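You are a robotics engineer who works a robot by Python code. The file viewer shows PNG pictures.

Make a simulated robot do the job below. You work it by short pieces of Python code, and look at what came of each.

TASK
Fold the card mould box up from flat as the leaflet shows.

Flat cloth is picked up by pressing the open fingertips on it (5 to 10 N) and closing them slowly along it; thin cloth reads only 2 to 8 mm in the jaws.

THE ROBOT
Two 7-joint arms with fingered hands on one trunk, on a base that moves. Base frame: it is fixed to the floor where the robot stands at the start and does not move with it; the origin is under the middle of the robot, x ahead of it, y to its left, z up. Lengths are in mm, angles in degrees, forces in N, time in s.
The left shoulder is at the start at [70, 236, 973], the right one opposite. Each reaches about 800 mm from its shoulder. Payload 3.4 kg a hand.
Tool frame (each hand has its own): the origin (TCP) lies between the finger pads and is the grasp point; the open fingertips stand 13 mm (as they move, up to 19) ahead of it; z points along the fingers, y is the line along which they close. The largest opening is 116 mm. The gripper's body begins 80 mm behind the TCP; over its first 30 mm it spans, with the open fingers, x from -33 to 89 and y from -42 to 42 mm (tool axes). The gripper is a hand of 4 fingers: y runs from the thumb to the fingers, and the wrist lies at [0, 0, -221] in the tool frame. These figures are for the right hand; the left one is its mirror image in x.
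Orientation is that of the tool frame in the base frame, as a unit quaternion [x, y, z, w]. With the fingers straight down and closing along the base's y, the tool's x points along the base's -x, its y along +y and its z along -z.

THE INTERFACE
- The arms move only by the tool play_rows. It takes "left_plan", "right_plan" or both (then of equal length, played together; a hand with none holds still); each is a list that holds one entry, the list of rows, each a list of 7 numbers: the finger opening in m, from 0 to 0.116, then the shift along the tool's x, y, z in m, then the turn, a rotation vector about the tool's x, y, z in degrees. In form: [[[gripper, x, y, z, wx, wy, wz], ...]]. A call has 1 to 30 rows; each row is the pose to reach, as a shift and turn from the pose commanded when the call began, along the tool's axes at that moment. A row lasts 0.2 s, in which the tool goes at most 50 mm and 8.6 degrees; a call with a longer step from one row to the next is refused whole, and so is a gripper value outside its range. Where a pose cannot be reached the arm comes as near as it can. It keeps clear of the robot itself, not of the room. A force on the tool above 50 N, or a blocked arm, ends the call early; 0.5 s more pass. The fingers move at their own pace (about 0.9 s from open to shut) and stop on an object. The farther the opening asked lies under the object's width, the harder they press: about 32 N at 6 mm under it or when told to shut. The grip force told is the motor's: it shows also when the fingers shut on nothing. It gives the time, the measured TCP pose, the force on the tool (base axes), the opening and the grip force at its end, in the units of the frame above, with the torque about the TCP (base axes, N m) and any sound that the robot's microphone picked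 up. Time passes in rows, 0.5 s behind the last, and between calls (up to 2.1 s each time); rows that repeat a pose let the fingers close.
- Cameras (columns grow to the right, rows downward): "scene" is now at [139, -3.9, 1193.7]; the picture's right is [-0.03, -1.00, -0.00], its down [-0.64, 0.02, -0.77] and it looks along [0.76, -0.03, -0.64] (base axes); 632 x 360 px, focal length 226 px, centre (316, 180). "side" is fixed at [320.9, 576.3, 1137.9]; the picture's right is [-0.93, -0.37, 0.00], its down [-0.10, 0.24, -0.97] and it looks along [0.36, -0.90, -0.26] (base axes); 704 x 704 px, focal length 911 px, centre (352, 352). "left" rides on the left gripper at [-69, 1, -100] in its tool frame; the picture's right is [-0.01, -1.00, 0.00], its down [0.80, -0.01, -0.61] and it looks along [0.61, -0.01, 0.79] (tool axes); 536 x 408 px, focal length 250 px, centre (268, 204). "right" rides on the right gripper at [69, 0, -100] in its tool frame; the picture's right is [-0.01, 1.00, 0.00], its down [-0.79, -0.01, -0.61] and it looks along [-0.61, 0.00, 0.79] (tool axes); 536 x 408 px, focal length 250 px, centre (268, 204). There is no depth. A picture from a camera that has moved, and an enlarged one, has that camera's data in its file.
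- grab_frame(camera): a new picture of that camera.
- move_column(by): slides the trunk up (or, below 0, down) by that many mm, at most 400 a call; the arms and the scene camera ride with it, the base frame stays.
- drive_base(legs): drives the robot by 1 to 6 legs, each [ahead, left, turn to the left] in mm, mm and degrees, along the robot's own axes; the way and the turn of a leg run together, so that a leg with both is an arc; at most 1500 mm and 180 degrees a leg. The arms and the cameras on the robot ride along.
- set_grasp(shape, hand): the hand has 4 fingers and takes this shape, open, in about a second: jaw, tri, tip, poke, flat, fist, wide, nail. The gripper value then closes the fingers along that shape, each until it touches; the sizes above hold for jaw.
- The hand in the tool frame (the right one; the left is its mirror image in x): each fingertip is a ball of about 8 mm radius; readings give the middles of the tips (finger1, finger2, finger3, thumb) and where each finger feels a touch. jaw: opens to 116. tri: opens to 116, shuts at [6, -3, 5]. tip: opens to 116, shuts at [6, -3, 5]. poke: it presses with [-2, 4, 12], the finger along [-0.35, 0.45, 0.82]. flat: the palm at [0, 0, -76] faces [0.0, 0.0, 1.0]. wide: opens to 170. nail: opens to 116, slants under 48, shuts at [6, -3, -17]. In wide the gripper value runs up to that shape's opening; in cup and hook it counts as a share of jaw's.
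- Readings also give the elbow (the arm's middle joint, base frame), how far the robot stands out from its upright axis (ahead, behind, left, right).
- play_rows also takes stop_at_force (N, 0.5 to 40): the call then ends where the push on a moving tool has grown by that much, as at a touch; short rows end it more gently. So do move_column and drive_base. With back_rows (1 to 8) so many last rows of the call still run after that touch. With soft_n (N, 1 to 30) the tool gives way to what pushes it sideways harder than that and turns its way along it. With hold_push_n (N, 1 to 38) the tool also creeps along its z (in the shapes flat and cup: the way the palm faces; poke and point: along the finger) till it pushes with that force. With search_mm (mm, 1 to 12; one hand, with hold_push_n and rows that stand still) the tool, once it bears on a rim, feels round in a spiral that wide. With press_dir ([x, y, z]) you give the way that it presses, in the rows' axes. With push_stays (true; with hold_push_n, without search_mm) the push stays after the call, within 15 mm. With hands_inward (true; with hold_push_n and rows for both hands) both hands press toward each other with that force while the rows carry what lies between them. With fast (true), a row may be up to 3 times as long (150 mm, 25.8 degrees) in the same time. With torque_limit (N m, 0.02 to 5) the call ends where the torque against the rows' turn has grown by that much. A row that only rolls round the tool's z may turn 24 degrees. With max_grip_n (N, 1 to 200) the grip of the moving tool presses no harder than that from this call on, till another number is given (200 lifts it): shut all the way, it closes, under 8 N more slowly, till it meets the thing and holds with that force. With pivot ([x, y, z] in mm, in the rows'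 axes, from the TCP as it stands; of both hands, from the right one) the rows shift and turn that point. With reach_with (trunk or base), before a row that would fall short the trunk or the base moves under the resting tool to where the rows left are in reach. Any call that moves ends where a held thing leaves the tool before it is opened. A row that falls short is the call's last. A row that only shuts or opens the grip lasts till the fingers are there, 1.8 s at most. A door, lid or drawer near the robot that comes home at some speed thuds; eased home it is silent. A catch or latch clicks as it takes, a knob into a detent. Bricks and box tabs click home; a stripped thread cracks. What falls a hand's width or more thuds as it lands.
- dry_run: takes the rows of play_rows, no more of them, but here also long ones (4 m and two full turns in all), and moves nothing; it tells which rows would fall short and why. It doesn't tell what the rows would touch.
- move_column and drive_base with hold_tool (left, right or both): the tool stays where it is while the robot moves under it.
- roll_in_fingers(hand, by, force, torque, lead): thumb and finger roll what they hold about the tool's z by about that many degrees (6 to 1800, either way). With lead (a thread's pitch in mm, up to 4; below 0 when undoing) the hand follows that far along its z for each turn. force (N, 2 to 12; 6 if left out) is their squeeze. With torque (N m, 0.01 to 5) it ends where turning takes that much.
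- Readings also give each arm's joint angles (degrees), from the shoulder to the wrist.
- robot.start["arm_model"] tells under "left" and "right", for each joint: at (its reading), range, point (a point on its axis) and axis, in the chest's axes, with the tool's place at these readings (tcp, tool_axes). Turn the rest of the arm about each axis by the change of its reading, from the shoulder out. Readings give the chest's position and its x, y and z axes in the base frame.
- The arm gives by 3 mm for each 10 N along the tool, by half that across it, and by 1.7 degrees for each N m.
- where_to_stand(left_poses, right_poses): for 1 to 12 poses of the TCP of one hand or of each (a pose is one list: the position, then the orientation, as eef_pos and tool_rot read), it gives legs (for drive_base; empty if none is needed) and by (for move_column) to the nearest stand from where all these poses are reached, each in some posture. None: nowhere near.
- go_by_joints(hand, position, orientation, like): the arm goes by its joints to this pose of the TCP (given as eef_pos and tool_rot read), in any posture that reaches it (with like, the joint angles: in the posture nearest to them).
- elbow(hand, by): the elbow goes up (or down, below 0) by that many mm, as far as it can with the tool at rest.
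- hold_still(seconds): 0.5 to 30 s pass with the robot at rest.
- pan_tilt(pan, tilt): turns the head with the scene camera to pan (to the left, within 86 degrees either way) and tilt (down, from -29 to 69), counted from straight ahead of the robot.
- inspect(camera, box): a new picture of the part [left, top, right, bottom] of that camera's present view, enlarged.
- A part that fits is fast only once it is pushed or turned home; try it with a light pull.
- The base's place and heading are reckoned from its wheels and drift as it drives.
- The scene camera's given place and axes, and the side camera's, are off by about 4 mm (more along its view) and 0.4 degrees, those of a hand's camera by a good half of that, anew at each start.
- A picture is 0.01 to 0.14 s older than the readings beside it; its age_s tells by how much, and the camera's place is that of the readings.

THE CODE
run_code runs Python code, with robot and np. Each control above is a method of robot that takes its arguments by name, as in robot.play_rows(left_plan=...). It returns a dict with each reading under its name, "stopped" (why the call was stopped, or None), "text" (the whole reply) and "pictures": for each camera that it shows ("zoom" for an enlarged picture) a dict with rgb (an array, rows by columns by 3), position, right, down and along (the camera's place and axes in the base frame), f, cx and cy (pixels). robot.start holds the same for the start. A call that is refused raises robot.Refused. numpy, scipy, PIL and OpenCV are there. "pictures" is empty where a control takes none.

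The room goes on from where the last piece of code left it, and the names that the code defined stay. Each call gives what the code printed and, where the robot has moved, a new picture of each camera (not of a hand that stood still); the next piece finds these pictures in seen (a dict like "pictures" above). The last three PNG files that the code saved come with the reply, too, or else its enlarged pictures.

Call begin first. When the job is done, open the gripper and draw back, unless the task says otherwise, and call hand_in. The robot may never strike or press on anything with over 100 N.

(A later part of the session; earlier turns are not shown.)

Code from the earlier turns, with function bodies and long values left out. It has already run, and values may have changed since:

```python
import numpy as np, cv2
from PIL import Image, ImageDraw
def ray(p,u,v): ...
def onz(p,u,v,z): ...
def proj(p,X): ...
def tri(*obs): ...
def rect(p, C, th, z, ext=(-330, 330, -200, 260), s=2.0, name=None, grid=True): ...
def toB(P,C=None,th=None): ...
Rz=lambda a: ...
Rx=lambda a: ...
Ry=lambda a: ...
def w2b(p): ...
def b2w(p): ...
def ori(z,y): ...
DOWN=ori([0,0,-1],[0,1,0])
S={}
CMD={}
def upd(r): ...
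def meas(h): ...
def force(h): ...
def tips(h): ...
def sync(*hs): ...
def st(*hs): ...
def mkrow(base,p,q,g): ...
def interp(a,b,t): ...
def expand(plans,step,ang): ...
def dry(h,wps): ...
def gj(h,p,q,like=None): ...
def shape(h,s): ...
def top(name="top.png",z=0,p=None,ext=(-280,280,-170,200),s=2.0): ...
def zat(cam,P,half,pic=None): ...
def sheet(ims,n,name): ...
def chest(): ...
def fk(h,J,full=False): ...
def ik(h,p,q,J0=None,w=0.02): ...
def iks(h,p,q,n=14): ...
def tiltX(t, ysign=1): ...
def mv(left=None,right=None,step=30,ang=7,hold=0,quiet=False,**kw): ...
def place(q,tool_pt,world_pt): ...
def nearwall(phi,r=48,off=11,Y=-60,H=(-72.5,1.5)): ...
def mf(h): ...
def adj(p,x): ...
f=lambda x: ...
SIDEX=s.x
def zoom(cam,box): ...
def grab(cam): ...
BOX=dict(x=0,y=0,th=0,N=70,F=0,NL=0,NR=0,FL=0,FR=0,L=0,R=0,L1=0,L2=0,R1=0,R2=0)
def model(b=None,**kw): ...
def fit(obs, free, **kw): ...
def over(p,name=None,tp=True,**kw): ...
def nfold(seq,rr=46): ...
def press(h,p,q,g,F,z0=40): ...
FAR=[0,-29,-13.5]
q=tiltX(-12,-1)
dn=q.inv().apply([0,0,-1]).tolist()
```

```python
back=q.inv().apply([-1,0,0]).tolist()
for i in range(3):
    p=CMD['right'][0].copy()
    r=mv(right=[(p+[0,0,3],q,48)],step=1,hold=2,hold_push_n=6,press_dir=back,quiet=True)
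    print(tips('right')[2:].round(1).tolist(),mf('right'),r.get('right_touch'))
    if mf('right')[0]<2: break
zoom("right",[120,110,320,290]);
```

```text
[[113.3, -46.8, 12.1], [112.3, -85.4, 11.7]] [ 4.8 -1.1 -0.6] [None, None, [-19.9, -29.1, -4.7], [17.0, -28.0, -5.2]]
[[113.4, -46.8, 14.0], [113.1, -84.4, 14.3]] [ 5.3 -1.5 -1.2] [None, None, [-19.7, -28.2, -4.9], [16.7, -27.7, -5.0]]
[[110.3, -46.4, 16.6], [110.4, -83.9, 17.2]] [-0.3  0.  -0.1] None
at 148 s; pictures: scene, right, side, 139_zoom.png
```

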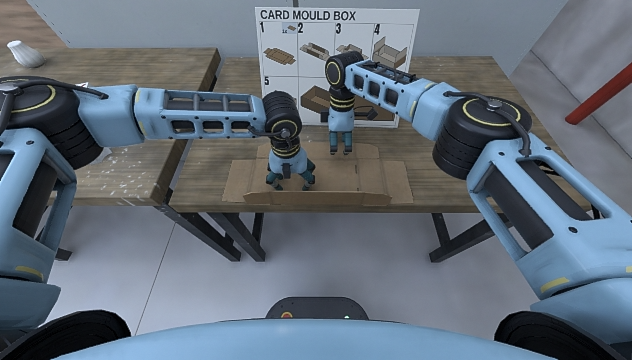

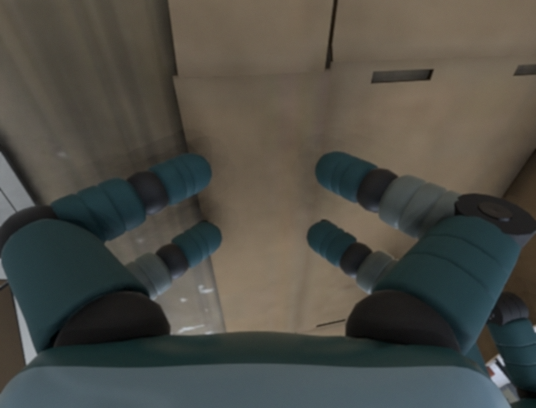

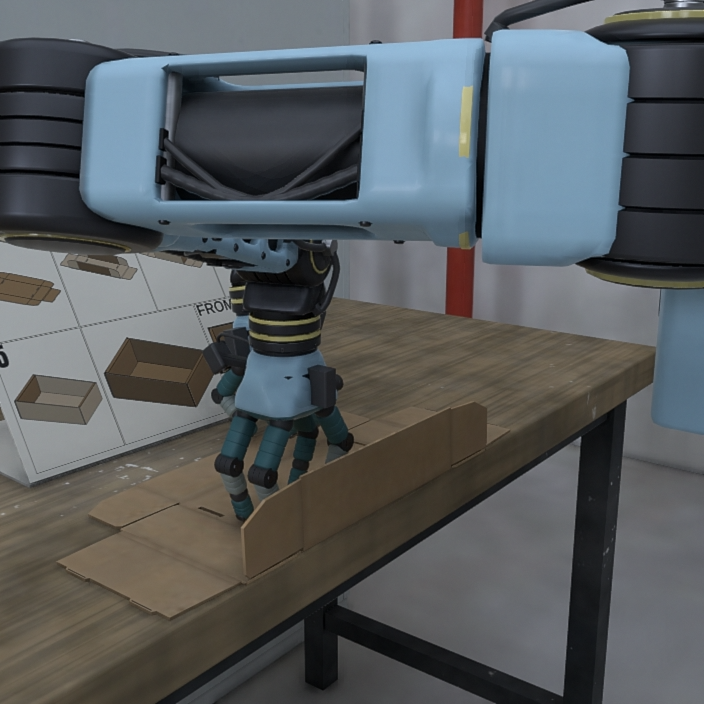

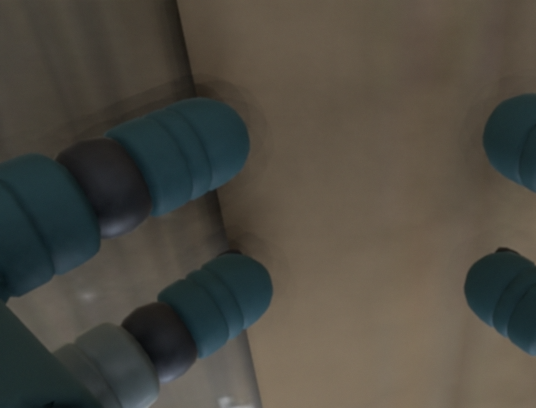

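```python
mv(right=[(place(q,FAR,[115,-65,80]),q,48)],step=15,quiet=True)
sync('left')
qL=tiltX(0,-1)
mv(left=[([-35,60,100],DOWN,50),([-99,5,110],qL,36)],step=15,hold=2)
p=zoom("scene",[195,105,435,240]); top(p=p,z=2.5)
over(grab("left"),"o1.png")
```

```text
>> left_mean force: [-0.18, 0.09, 0.16] | right_mean force: [0.01, 0.15, 0.08] | left joints allow a turn about the tool's z of: [260.0, -130.0]
left p [-99.8   4.4 103.7] z [-0.01  0.   -1.  ] y [-1.    0.01  0.01] F [ 0.1  0.5 -0.2] open 36.0 grip 0.1 J [101, 20, -100, 110, -82, 81, 88]
at 154 s; pictures: scene, right, left, side, top.png, o1.png
```

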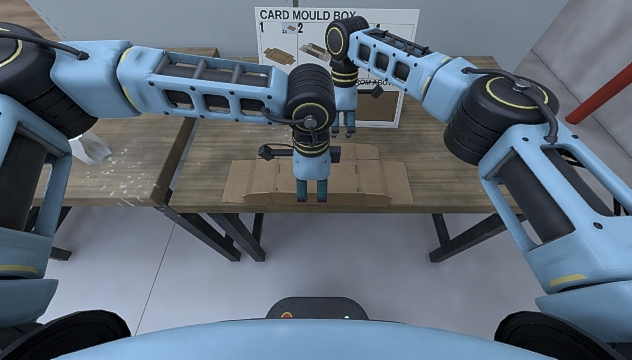

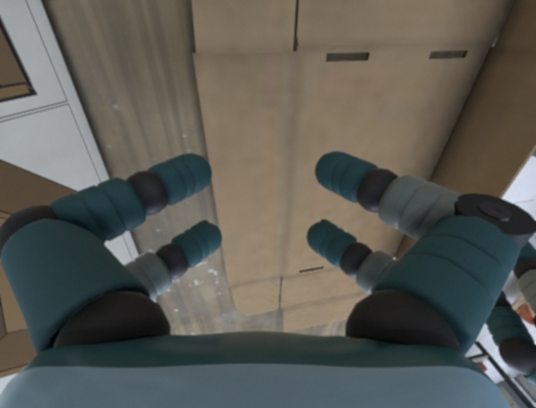

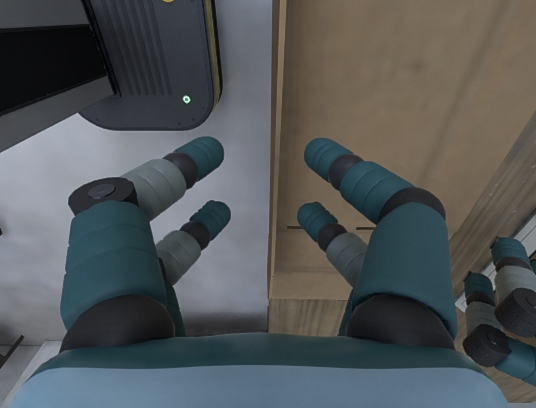

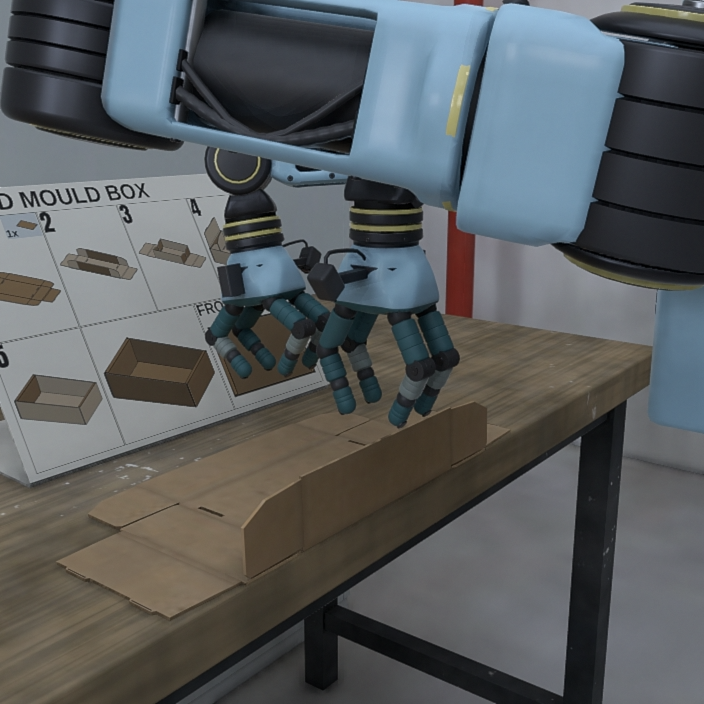

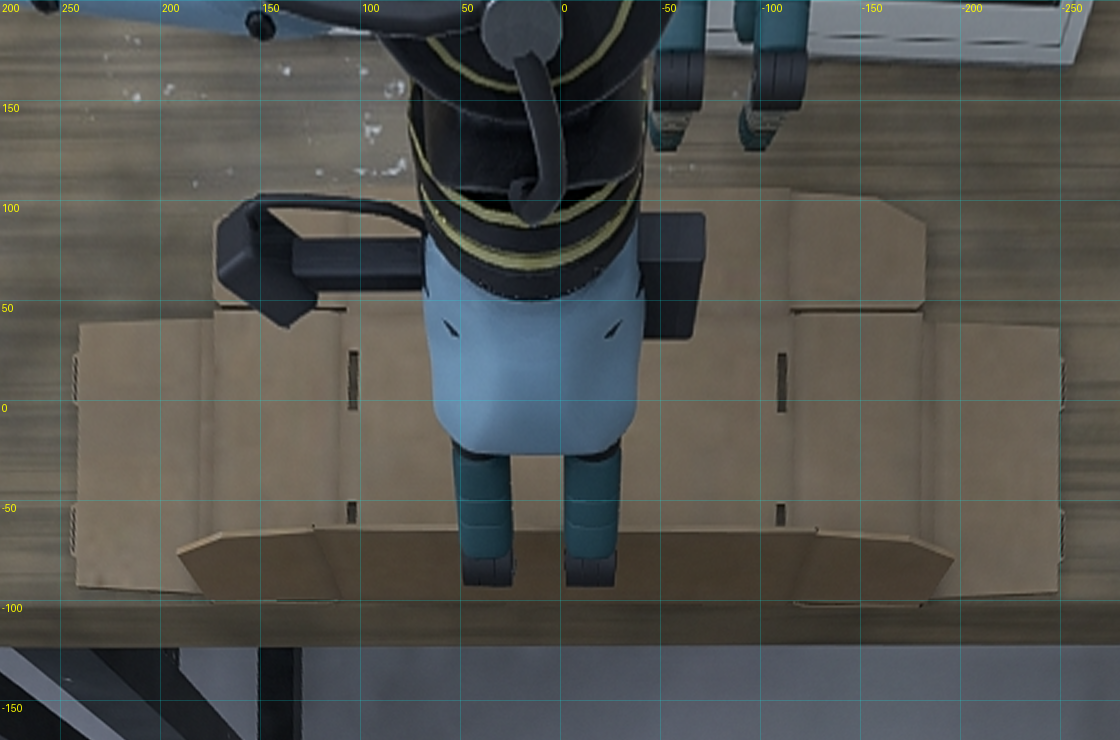

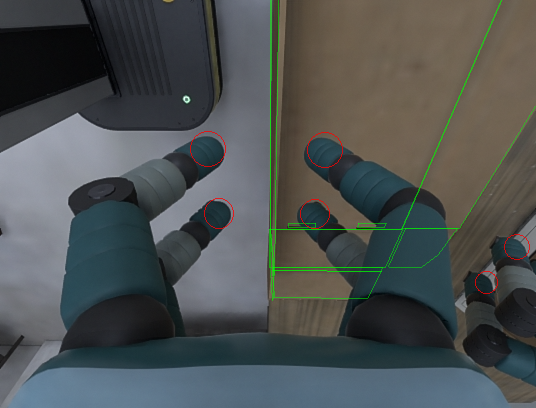

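```python
sync()
mv(left=[([-95,0,90],qL,36),([-95,0,52],qL,36)],step=10,quiet=True); sync('left')
mv(left=[(None,None,0)],hold=5,max_grip_n=8)
p0,q0=CMD['left']
mv(left=[(p0+[-22,0,0],q0,0)],step=4,quiet=True)
p1=CMD['left'][0].copy(); E=np.array([-98,0,0.])
def tipL(a): return (E+Ry(-a).apply(p1-E),Ry(-a)*q0,0)
mv(left=[tipL(3),tipL(6),tipL(9)],step=4,ang=1.5,hold=2)
zoom("side",[20,330,540,640]);
```

```text
>> left_mean force: [-0.16, 0.04, 0.0] | left_touch: [[-19.3, 1.8, 4.4], [18.4, -0.6, 3.3], [19.3, -3.4, 2.8], [-19.4, -1.4, 4.9]] | right_mean force: [-0.07, 0.11, -0.02] | left joints allow a turn about the tool's z of: [260.0, -80.0]
left p [-94.9  -1.2  50.2] z [ 0.  0. -1.] y [-1. -0. -0.] F [ 0.9 -0.1  0. ] open 0.1 grip 8.0 J [97, 18, -106, 107, -88, 75, 89]
  >> left_mean force: [0.12, 0.19, 0.58] | left_touch: [[-19.2, 2.0, 4.6], [18.3, -0.4, 5.2], [19.5, -3.7, 3.4], [-19.3, -0.9, 4.0]] | right_mean force: [0.07, 0.24, 0.08] | left joints allow a turn about the tool's z of: [270.0, -70.0]
left p [-124.5   -0.5   48.5] z [ 0.16  0.   -0.99] y [-0.99 -0.   -0.16] F [0.3 0.2 0.2] open 0.1 grip 8.1 J [99, 17, -108, 119, -99, 74, 104]
at 162 s; pictures: scene, left, side, 150_zoom.png
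```

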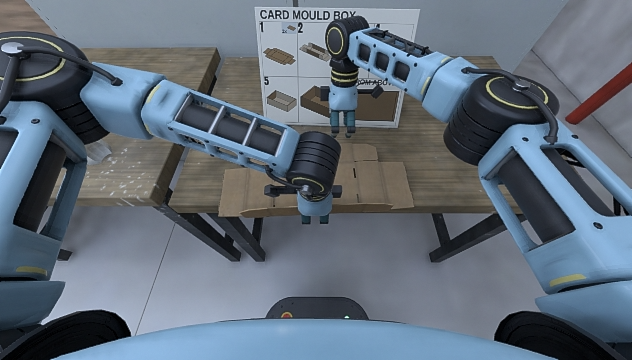

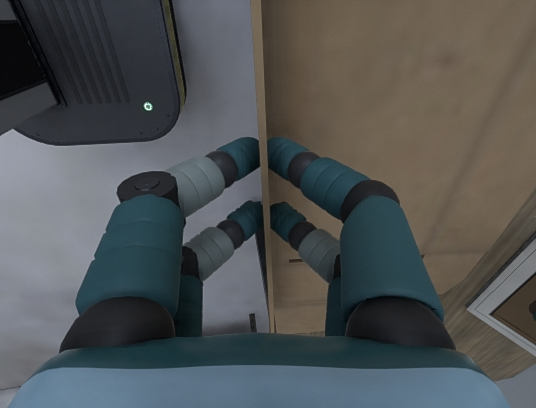

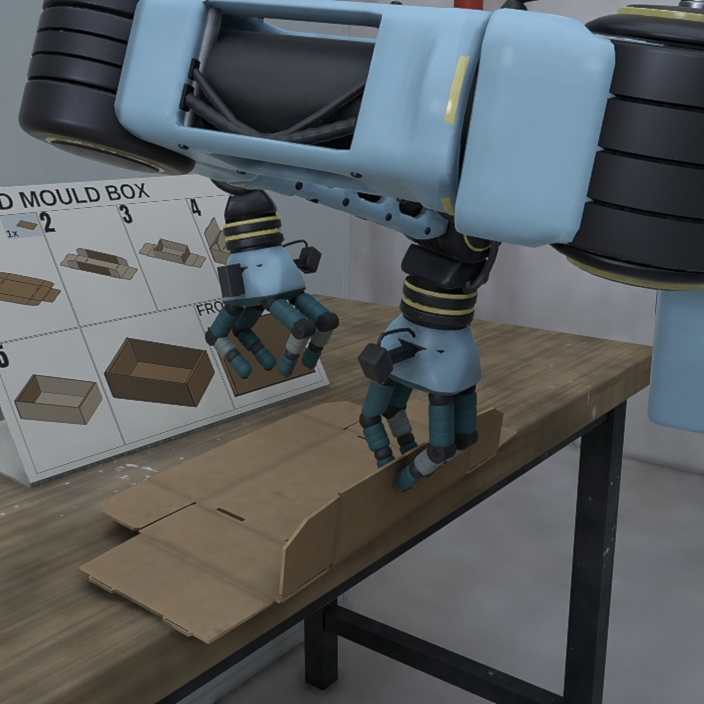

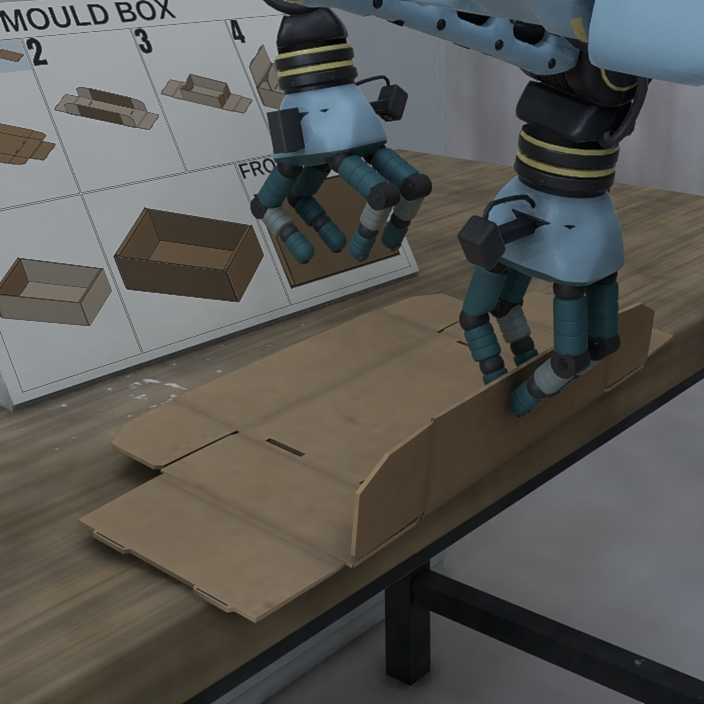

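```python
BOX.update(z=0,pit=0,rol=0); ZT=2.5
def model(b=None,**kw):
    b=dict(b or BOX); b.update(kw); out={}
    def T(Rr,t): M=np.eye(4);M[:3,:3]=Rr.as_matrix();M[:3,3]=t;return M
    ap=lambda M,P:np.array([(M@np.r_[p[0],p[1],0,1])[:3] for p in P])
    B=T(Rz(b['th'])*Ry(-b['pit'])*Rx(b['rol']),[b['x'],b['y'],ZT+b['z']])
    out['base']=ap(B,[(-72,-113),(72,-113),(72,113),(-72,113)])
    for sx in(1,-1):
        for sy in(1,-1): out['slot%d%d'%(sx,sy)]=ap(B,[(23*sx,105*sy),(53*sx,105*sy),(53*sx,110*sy),(23*sx,110*sy)])
    for n,sx in(('N',-1),('F',1)):
        M=B@T(Ry(-sx*b[n]),[72.5*sx,0,0]); out[n]=ap(M,[(0,-111.5),(62.3*sx,-111.5),(62.3*sx,111.5),(0,111.5)])
        for e,sy in(('L',1),('R',-1)):
            E=M@T(Rx(sy*b[n+e]),[0,111.5*sy,0]); out[n+e]=ap(E,[(3*sx,0),(60.5*sx,0),(57.5*sx,43*sy),(45*sx,67.5*sy),(5*sx,67.5*sy),(3*sx,65*sy)])
    for e,sy in(('L',1),('R',-1)):
        M=B@T(Rx(sy*b[e]),[0,114*sy,0]); out[e]=ap(M,[(-73,0),(73,0),(73,64.5*sy),(-73,64.5*sy)])
        M=M@T(Rx(sy*b[e+'1']),[0,64.5*sy,0]); out[e+'1']=ap(M,[(-69.5,0),(69.5,0),(69.5,7*sy),(-69.5,7*sy)])
        M=M@T(Rx(sy*b[e+'2']),[0,7*sy,0]); out[e+'2']=ap(M,[(-69.5,0),(69.5,0),(66,60.5*sy),(-66,60.5*sy)])
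    return out
# shift the side camera 1 mm up, as the card top is at 2.5
SIDEX[2]+=1.0
mv(left=[tipL(11),tipL(13)],step=4,ang=1.5,hold=2)
zA=zoom("side",[20,330,540,640]); zS=zoom("scene",[205,115,425,235])
over(zA,"o1.png",x=-49,z=7,pit=8); over(zS,"o2.png",x=-49,z=7,pit=8)
```

```text
>> left_mean force: [-0.2, 0.15, 0.33] | left_touch: [[-19.7, 2.1, 5.0], [18.0, 0.2, 5.0], [18.6, -2.7, 2.6], [-18.6, -1.5, 4.2]] | right_mean force: [-0.1, 0.33, -0.22] | left joints allow a turn about the tool's z of: [280.0, -80.0]
left p [-126.7   -1.2   45.9] z [ 0.22  0.   -0.97] y [-0.97 -0.   -0.22] F [-0.8  0.2  1.7] open 0.1 grip 7.7 J [100, 15, -110, 122, -104, 75, 109]
at 164 s; pictures: scene, left, side, o1.png, o2.png
```

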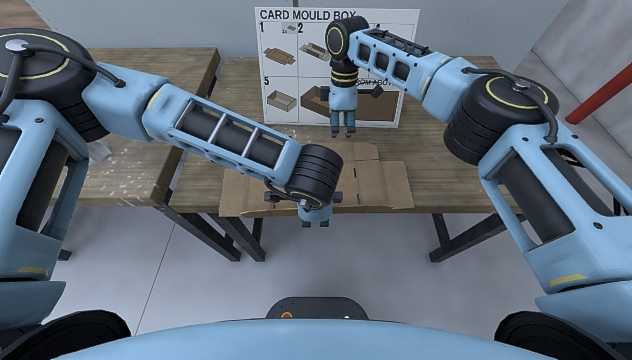

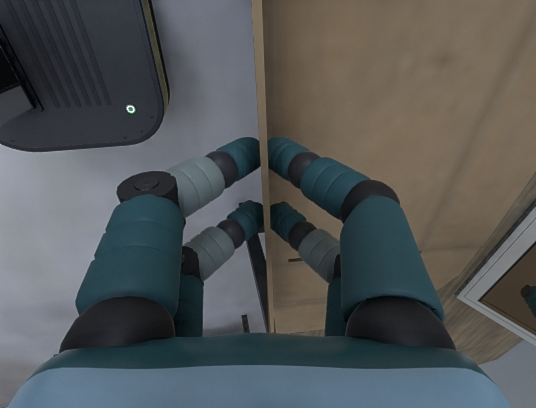

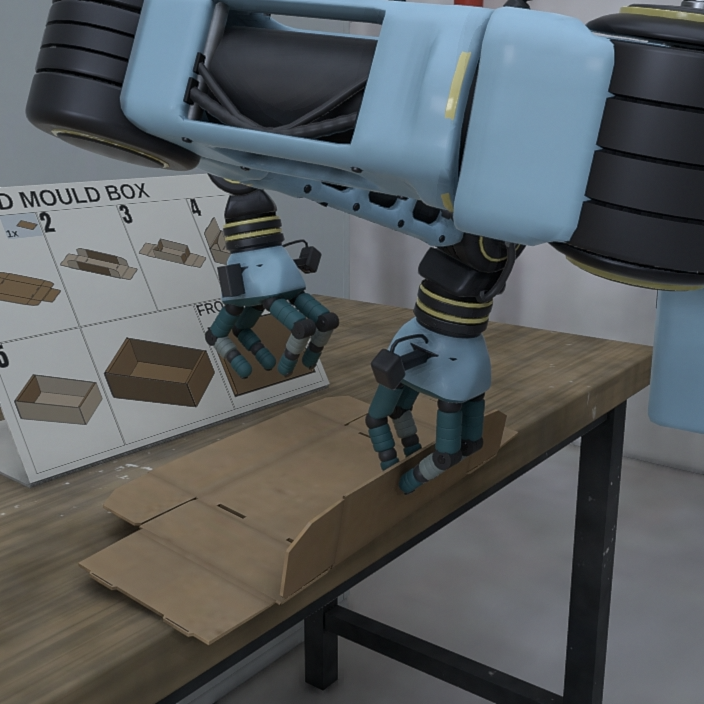

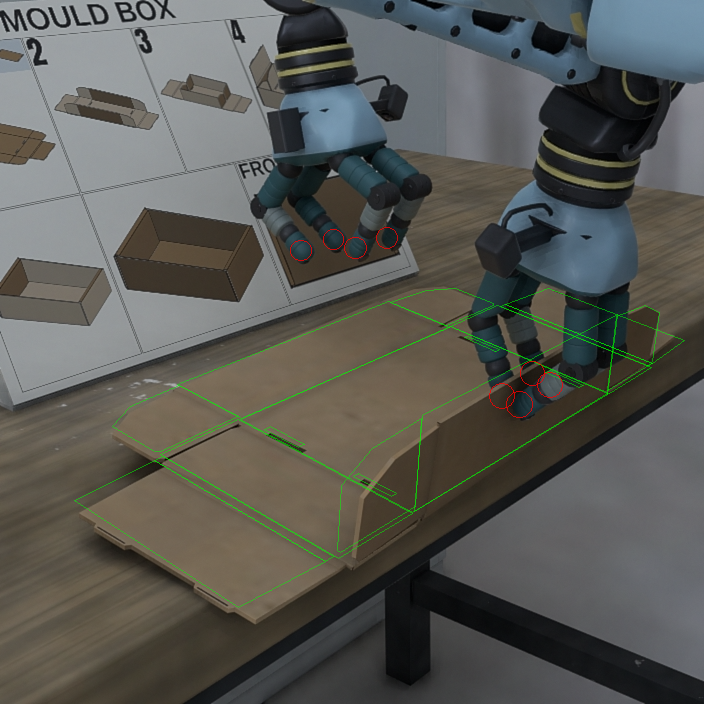

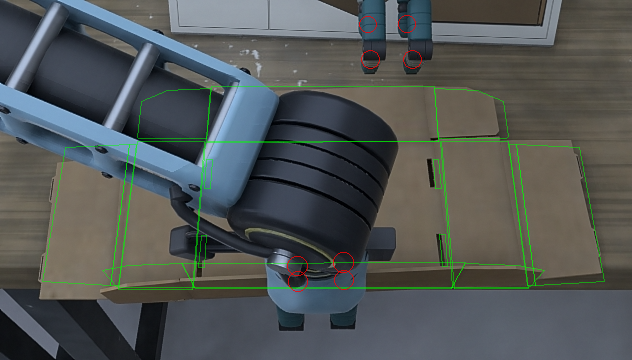

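```python
a=fit([(zA,'L2',2,80,511),(zA,'L2',3,253,620),(zA,'N',2,438,422),(zA,'FL',3,111,430),(zS,'R2',2,573,141),(zS,'R2',3,604,276),(zS,'L2',3,38,298),(zS,'FR',1,433,86)],['x','y','z','th','pit','rol','N'],x=-49,z=7,pit=8)
print(model(**a)['F'])
for t in(14,18,22):
    q=tiltX(-t,-1); J,e,c=ik('right',place(q,FAR,[103,-60,13]),q,S['right_joint angles'],w=0.1); print(t,J.round(0),round(e,1))
```

```text
{'x': np.float64(-54.0), 'y': np.float64(0.6), 'z': np.float64(9.6), 'th': np.float64(2.2), 'pit': np.float64(9.0), 'rol': np.float64(-0.7), 'N': np.float64(90.0)} res 5.6
[[  21.56 -108.1    24.86]
 [  83.05 -105.76   34.6 ]
 [  75.02  117.08   31.82]
 [  13.53  114.74   22.08]]
14 [  79.    2.  -93.   38.   94.  -91. -144.] 0.2
18 [  79.   -5.  -92.   24.   95.  -95. -151.] 1.4
22 [  79.   -9.  -91.   15.   95.  -97. -156.] 8.2
at 164 s; pictures: none, as the robot has not moved
```

```python
sync('right')
q=tiltX(-17,-1)
mv(right=[(place(q,FAR,[102,-60,60]),q,48),(place(q,FAR,[101,-60,21]),q,48)],step=8)
mv(right=[(place(q,FAR,[70,-60,20]),q,48)],step=4,hold=2); print(tips('right'))
zoom("side",[150,330,450,560]);
```

```text
>> left_touch: [[-18.3, 2.8, 5.3], [17.8, -0.1, 4.8], [19.2, -3.3, 3.0], [-19.5, -0.8, 3.7]] | right joints allow a turn about the tool's z of: [320.0, -20.0]
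right p [ 67.6 -59.9  15.3] z [-0.29  0.   -0.96] y [-0.96  0.    0.29] F [ 0.8 -0.7  0.2] open 47.9 grip 0.1 J [80, 0, -91, 34, 95, -95, -146]
  >> left_mean force: [-0.36, 0.14, 0.24] | left_touch: [[-18.9, 1.6, 5.6], [18.0, 0.8, 4.8], [18.5, -2.7, 2.7], [-18.1, -1.4, 5.1]] | right_mean force: [0.26, -0.05, -0.2] | right_touch: [-, -, -, [19.5, -41.4, -40.9]] | right joints allow a turn about the tool's z of: [310.0, -30.0]
right p [ 36.8 -61.   14.3] z [-0.29  0.   -0.96] y [-0.96  0.    0.29] F [ 1.2  0.2 -0.8] open 47.9 grip 0.1 J [80, 10, -93, 55, 97, -92, -135]
[[ 13.67 -79.66  34.74]
 [ 12.75 -41.56  35.58]
 [ 68.12 -42.57  18.34]
 [ 68.22 -80.07  18.9 ]]
at 169 s; pictures: scene, right, side, 158_zoom.png
```

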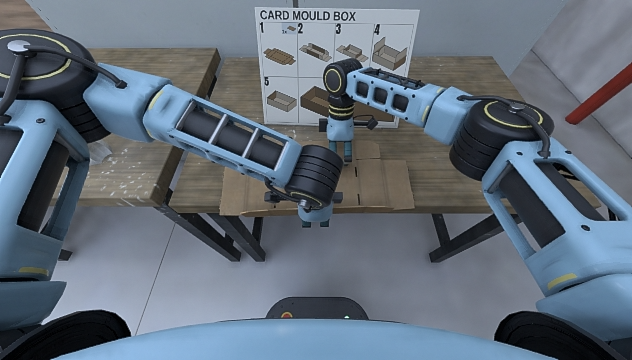

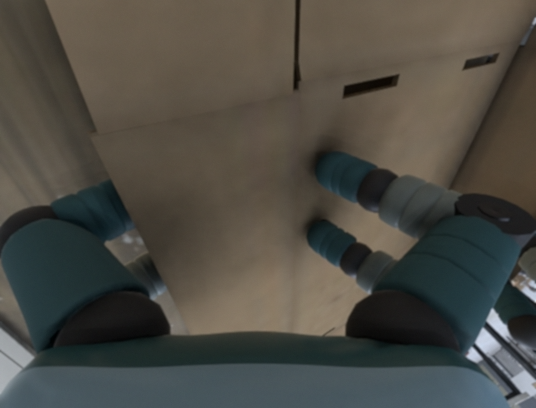

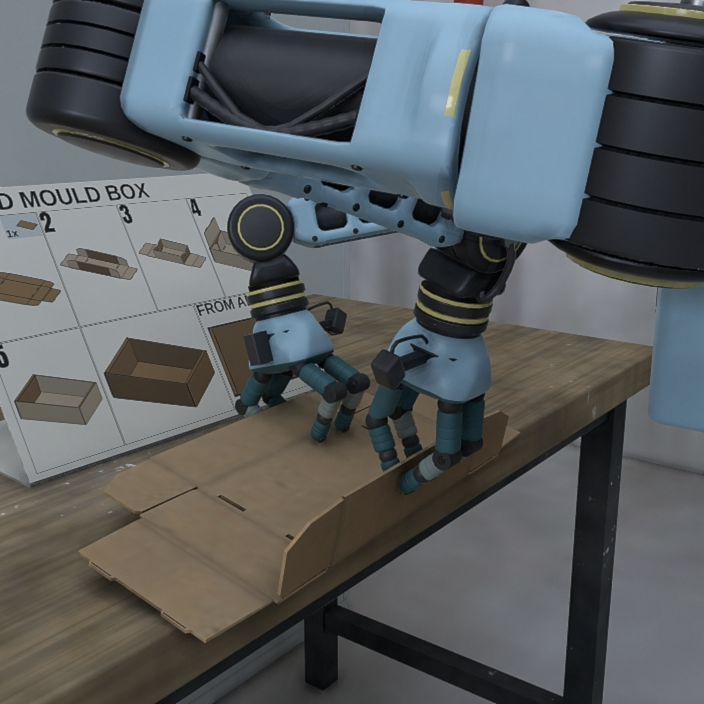

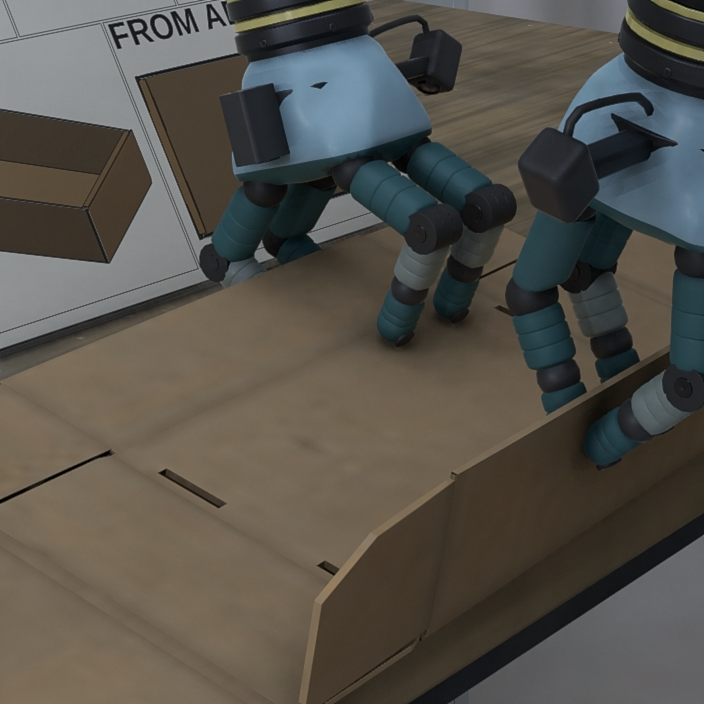

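```python
pl=CMD['left'][0].copy(); print(pl,p0)
pr=CMD['right'][0].copy()
mv(left=[(pl+[3,0,5],Ry(-9)*q0,0),(np.array([-99,pl[1],p0[2]+1.5]),Rz(-2)*Ry(-7)*q0,0)],right=[(pr+[2,0,2],q,48),(pr+[30,0,0],q,48)],step=3,ang=1.5,hold=1)
mv(left=[(None,None,36)],hold=3,quiet=True)
mv(left=[(CMD['left'][0]+[-5,0,55],None,36)],step=10,quiet=True)
zA=zoom("side",[20,330,540,640]); zS=zoom("scene",[205,115,425,235])
over(zA,"o1.png",x=-26,z=10,pit=8,y=0,th=0); over(zS,"o2.png",x=-26,z=10,pit=8,y=0,th=0)
```

```text
[-127.89   -1.36   44.82] [-95.04  -1.36  50.4 ]
  >> left_touch: [[-19.4, 2.0, 4.6], [17.5, -0.1, 5.3], [18.3, -2.2, 3.6], [-17.8, -1.2, 5.0]] | right_touch: [-, [-18.9, 28.0, -4.0], [-17.6, -38.0, -37.0], [19.4, -39.0, -37.1]] | left joints allow a turn about the tool's z of: [260.0, -80.0] | right joints allow a turn about the tool's z of: [320.0, -20.0]
left p [-99.4   0.2  52.3] z [ 0.13 -0.   -0.99] y [-0.99  0.03 -0.13] F [-0.1  1.1  0.6] open 0.1 grip 8.1 J [98, 18, -107, 114, -96, 74, 95]
right p [ 66.5 -60.8  15.3] z [-0.3  -0.   -0.96] y [-0.96 -0.    0.3 ] F [-0.7  0.   0.7] open 48.6 grip 0.1 J [80, 1, -92, 35, 96, -94, -145]
at 176 s; pictures: scene, right, left, side, o1.png, o2.png
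```

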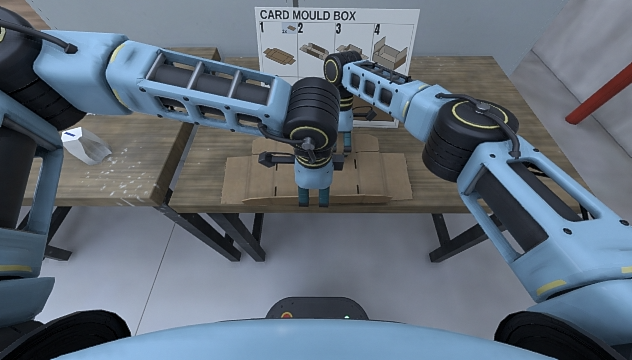

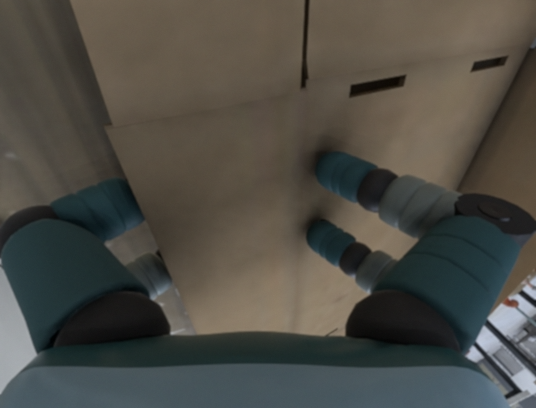

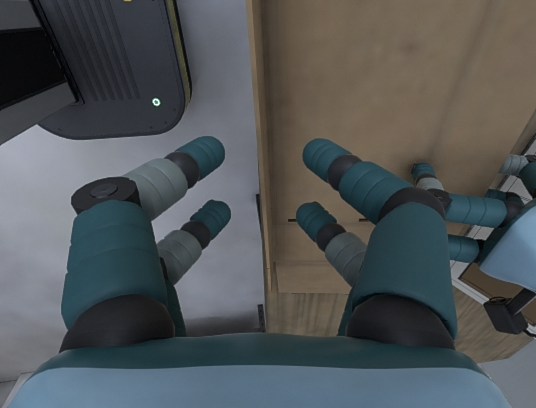

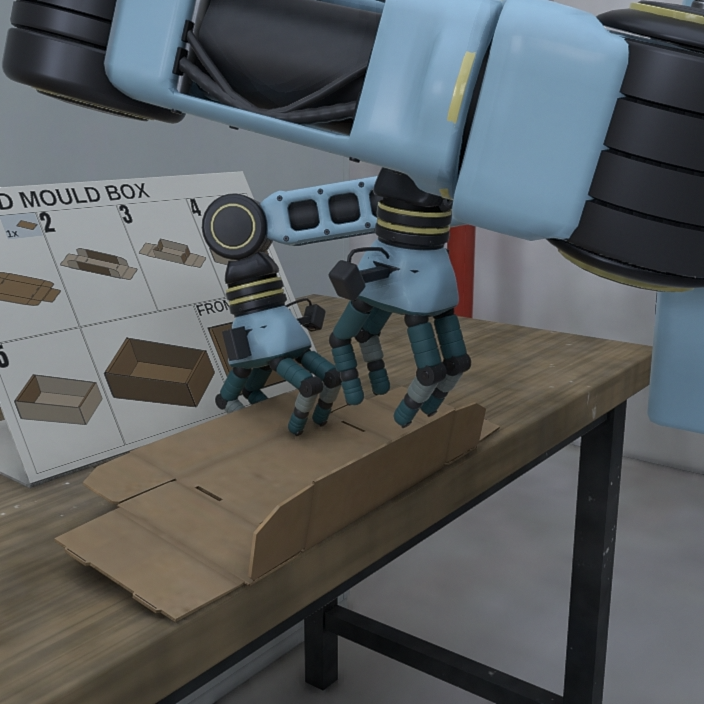

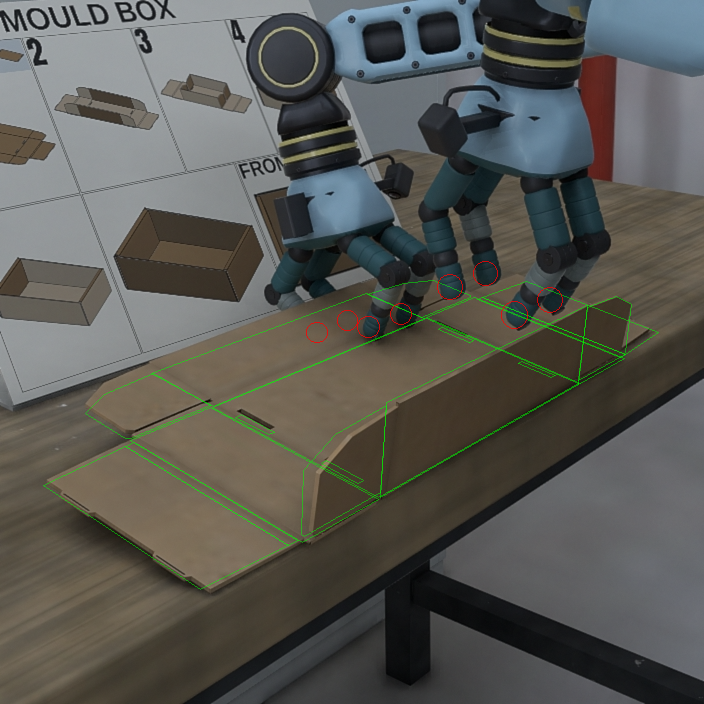

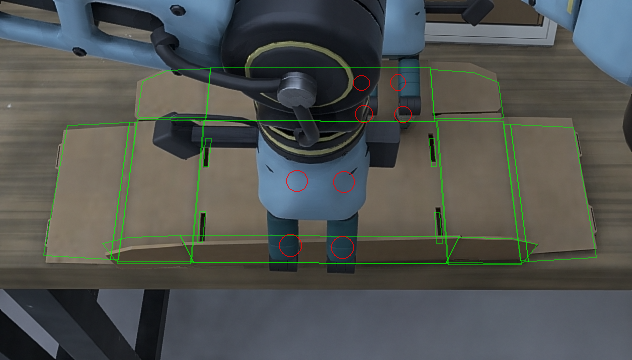

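```python
sync('left')
mv(left=[([-80,40,120],qL,50),([-37,62,110],DOWN,50),([-37,62,45],DOWN,50)],step=15,quiet=True); sync('left')
mv(left=[([-37,62,17],DOWN,50)],step=2,stop_at_force=14,hold=1)
r=mv(left=[(None,None,50)],hold=6,hold_push_n=20,push_stays=True); st('right'); print(tips('right'))
zA=zoom("side",[20,330,540,640]); zS=zoom("scene",[205,115,425,235])
BOX.update(x=-27,y=1,th=1.3,N=92,F=30)
over(zA,"o1.png"); over(zS,"o2.png")
```

```text
>> left_touch: [[-23.0, 35.6, 13.4], -, -, [-23.6, -36.3, 12.9]] | right_touch: [-, -, [-18.5, -37.0, -33.8], [19.0, -37.7, -34.9]] | left joints allow a turn about the tool's z of: [150.0, -190.0]
left p [-37.9  61.1  22.7] z [ 0.01 -0.01 -1.  ] y [ 0.    1.   -0.01] F [-0.3  1.1 12.2] open 49.9 grip 0.1 J [90, 28, -104, 102, -94, 75, -15]
  >> left_mean force: [1.24, 0.35, 14.4] | left_still pressing with: 20 | left_touch: [[-17.1, 34.9, 12.6], [23.1, 36.3, 12.7], [19.5, -35.9, 13.1], [-19.4, -35.2, 14.2]] | right_mean force: [0.08, -1.04, -5.62] | right_touch: [-, -, [-19.0, -29.9, -25.5], [18.4, -34.6, -30.3]] | left joints allow a turn about the tool's z of: [150.0, -190.0]
left p [-36.5  62.2  17.7] z [ 0.01 -0.01 -1.  ] y [ 0.    1.   -0.01] F [ 0.8  0.4 16.2] open 50.0 grip 0.1 J [89, 28, -104, 102, -94, 75, -16]
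right p [ 65.6 -61.4  13.2] z [-0.3   0.   -0.95] y [-0.95 -0.    0.3 ] F [ 1.9 -1.6 -4.9] open 47.9 grip 0.0 J [80, 1, -92, 35, 96, -95, -145]
[[ 42.7  -80.1   33.84]
 [ 42.22 -42.91  34.08]
 [ 96.77 -42.76  17.54]
 [ 96.89 -79.86  18.15]]
at 186 s; pictures: scene, left, side, o1.png, o2.png
```

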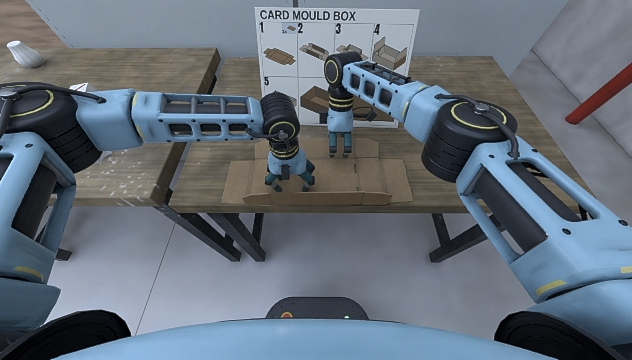

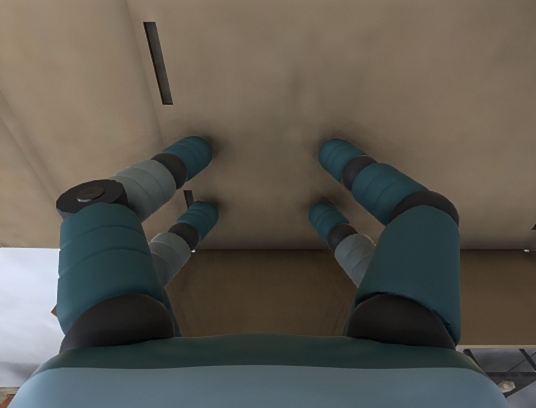

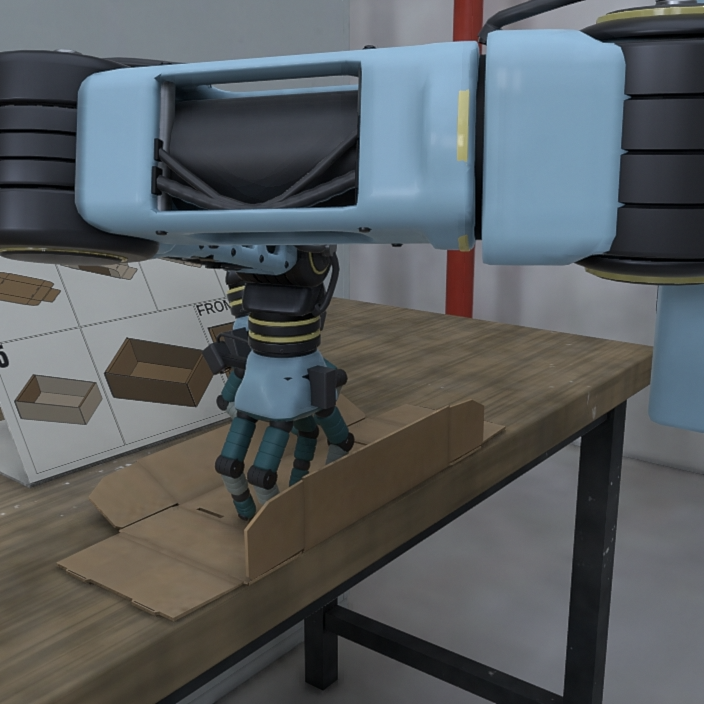

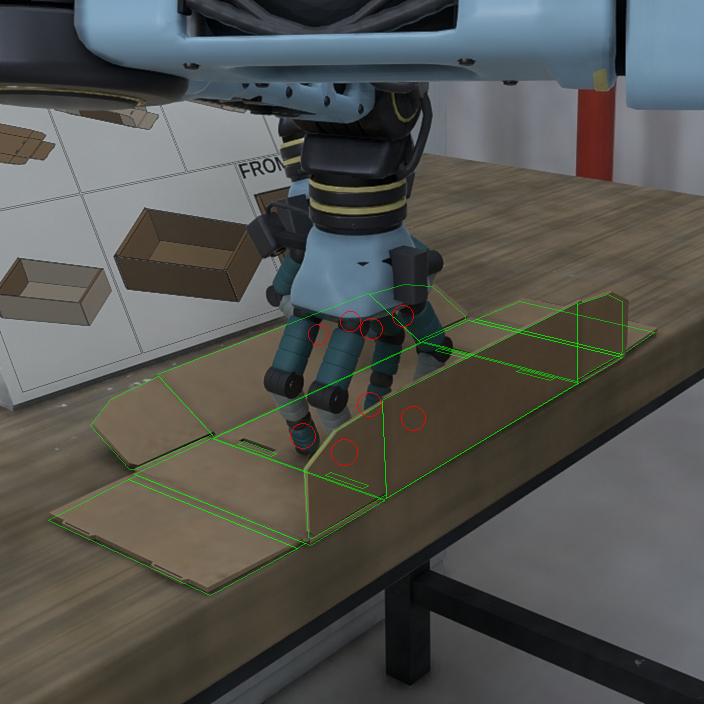

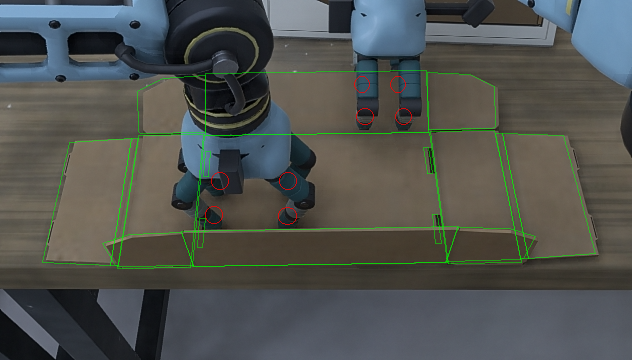

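```python
def farwall(phi,r=46,off=11,Y=-61,H=(51,2.5)):
    a=np.radians(phi); return np.array([H[0]+r*np.cos(a)+off*np.sin(a),Y,H[1]+r*np.sin(a)-off*np.cos(a)])
def ffold(seq,rr=46):
    for phi in seq:
        q=tiltX(-np.interp(phi,[30,90,135],[17,17,8]),-1)
        r=mv(right=[(place(q,FAR,farwall(phi,r=rr)),q,48)],step=5,hold=2,quiet=True)
        print(phi,mf('right'),mf('left'),bool(r.get('right_touch')),tips('right')[3])
ffold([45,60,75,90,105,120,135])
zA=zoom("side",[20,330,400,640])
ffold([115,95,75])
zB=zoom("side",[20,330,400,640])
sheet([over(zA,tp=False,F=127),over(zB,tp=False,F=88)],2,"o.png")
```

```text
45 [ 4.  -2.1 -4.4] [-2.1 -0.1 19.2] True [ 89.24 -83.34  25.71]
60 [ 2.6 -1.2 -6.3] [-2.1 -0.2 20.3] True [ 81.44 -82.02  35.01]
75 [ 3.3 -1.5 -5.2] [-2.1 -0.2 19.7] True [ 70.08 -82.44  43.75]
90 [ 4.1 -2.7 -3.2] [-2.6  0.8 19.6] True [ 60.51 -82.39  47.82]
105 [ 4.2 -2.6 -1.5] [-3.   0.1 18.7] True [ 47.61 -82.89  49.3 ]
120 [ 4.5 -1.2 -0.7] [-2.1 -2.1 19.7] True [ 34.29 -82.76  48.09]
135 [ 5.  -0.3  2. ] [-1.7 -2.3 20.1] True [ 25.55 -82.12  44.18]
115 [ 2.4 -1.2  0. ] [-1.9 -2.1 19.1] True [ 37.24 -80.8   49.58]
95 [ 0.7 -0.2 -0.3] [-0.4 -0.5 20.3] True [ 56.54 -81.47  48.43]
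75 [0.1 0.2 0. ] [-0.9  0.  21.6] False [ 70.48 -81.66  43.19]
at 203 s; pictures: scene, right, side, o.png
```

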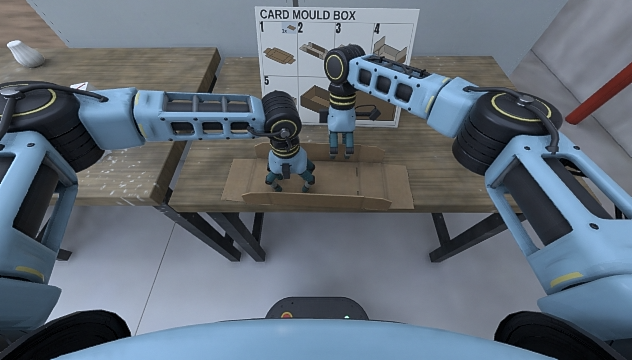

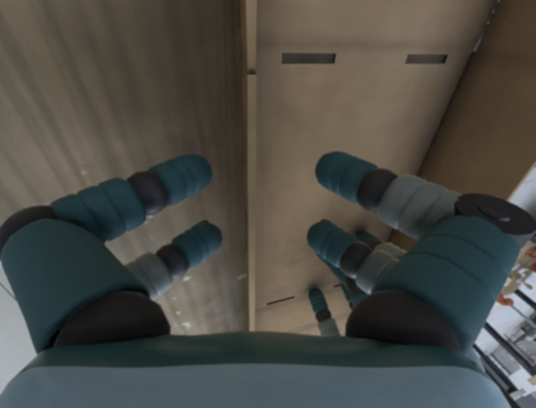

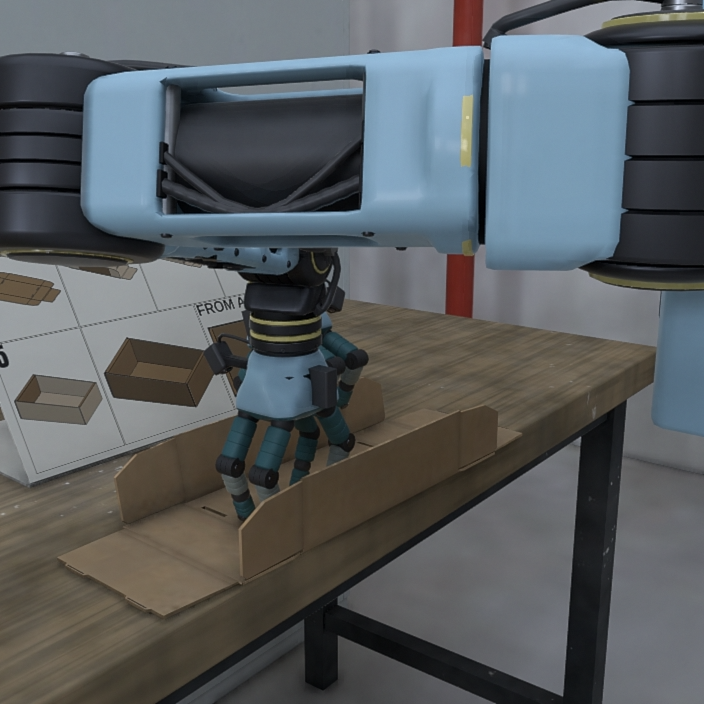

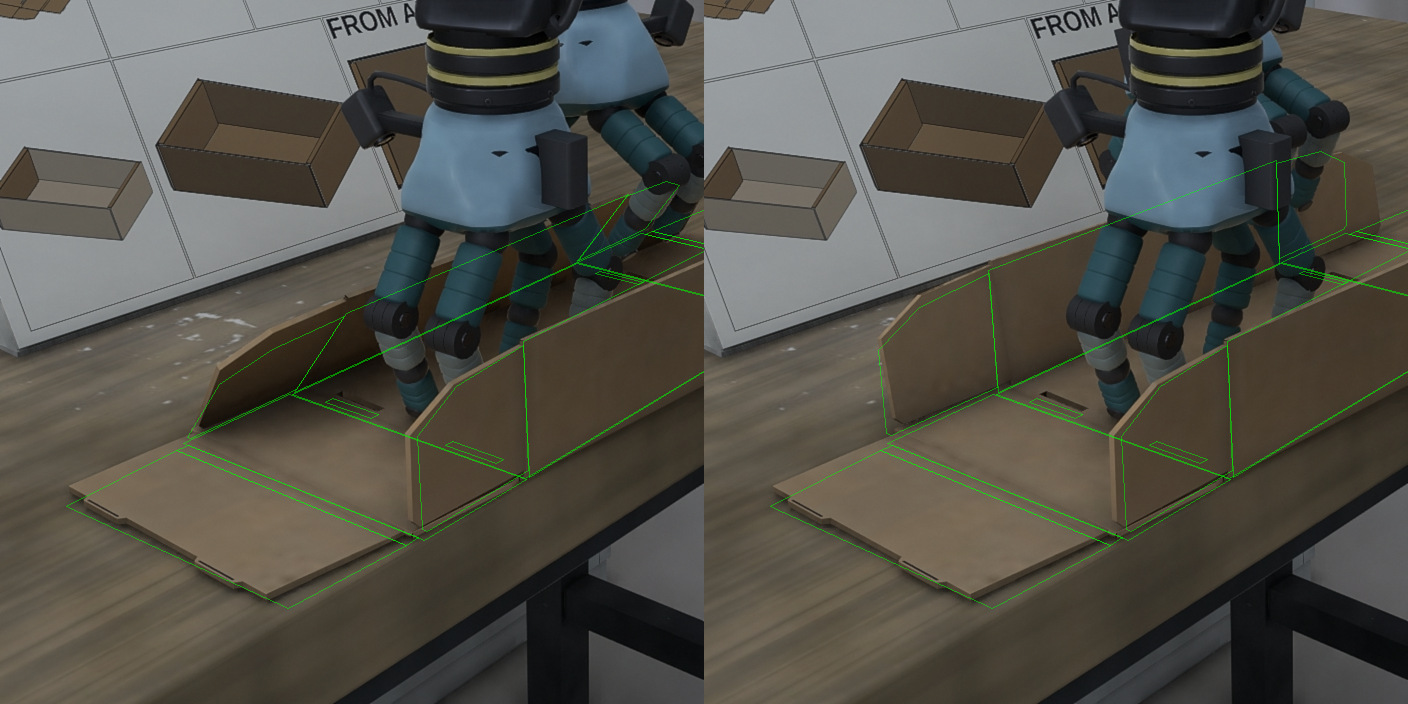

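```python
zB=zoom("side",[40,360,540,640]); zS=zoom("scene",[205,115,425,235])
Image.fromarray(zB['rgb']).resize((1408,1408),Image.LANCZOS).crop((0,300,1408,1100)).save("o1.png"); Image.fromarray(zS['rgb']).resize((1264,720),Image.LANCZOS).save("o2.png")
```

```text
at 203 s; pictures: o1.png, o2.png
```

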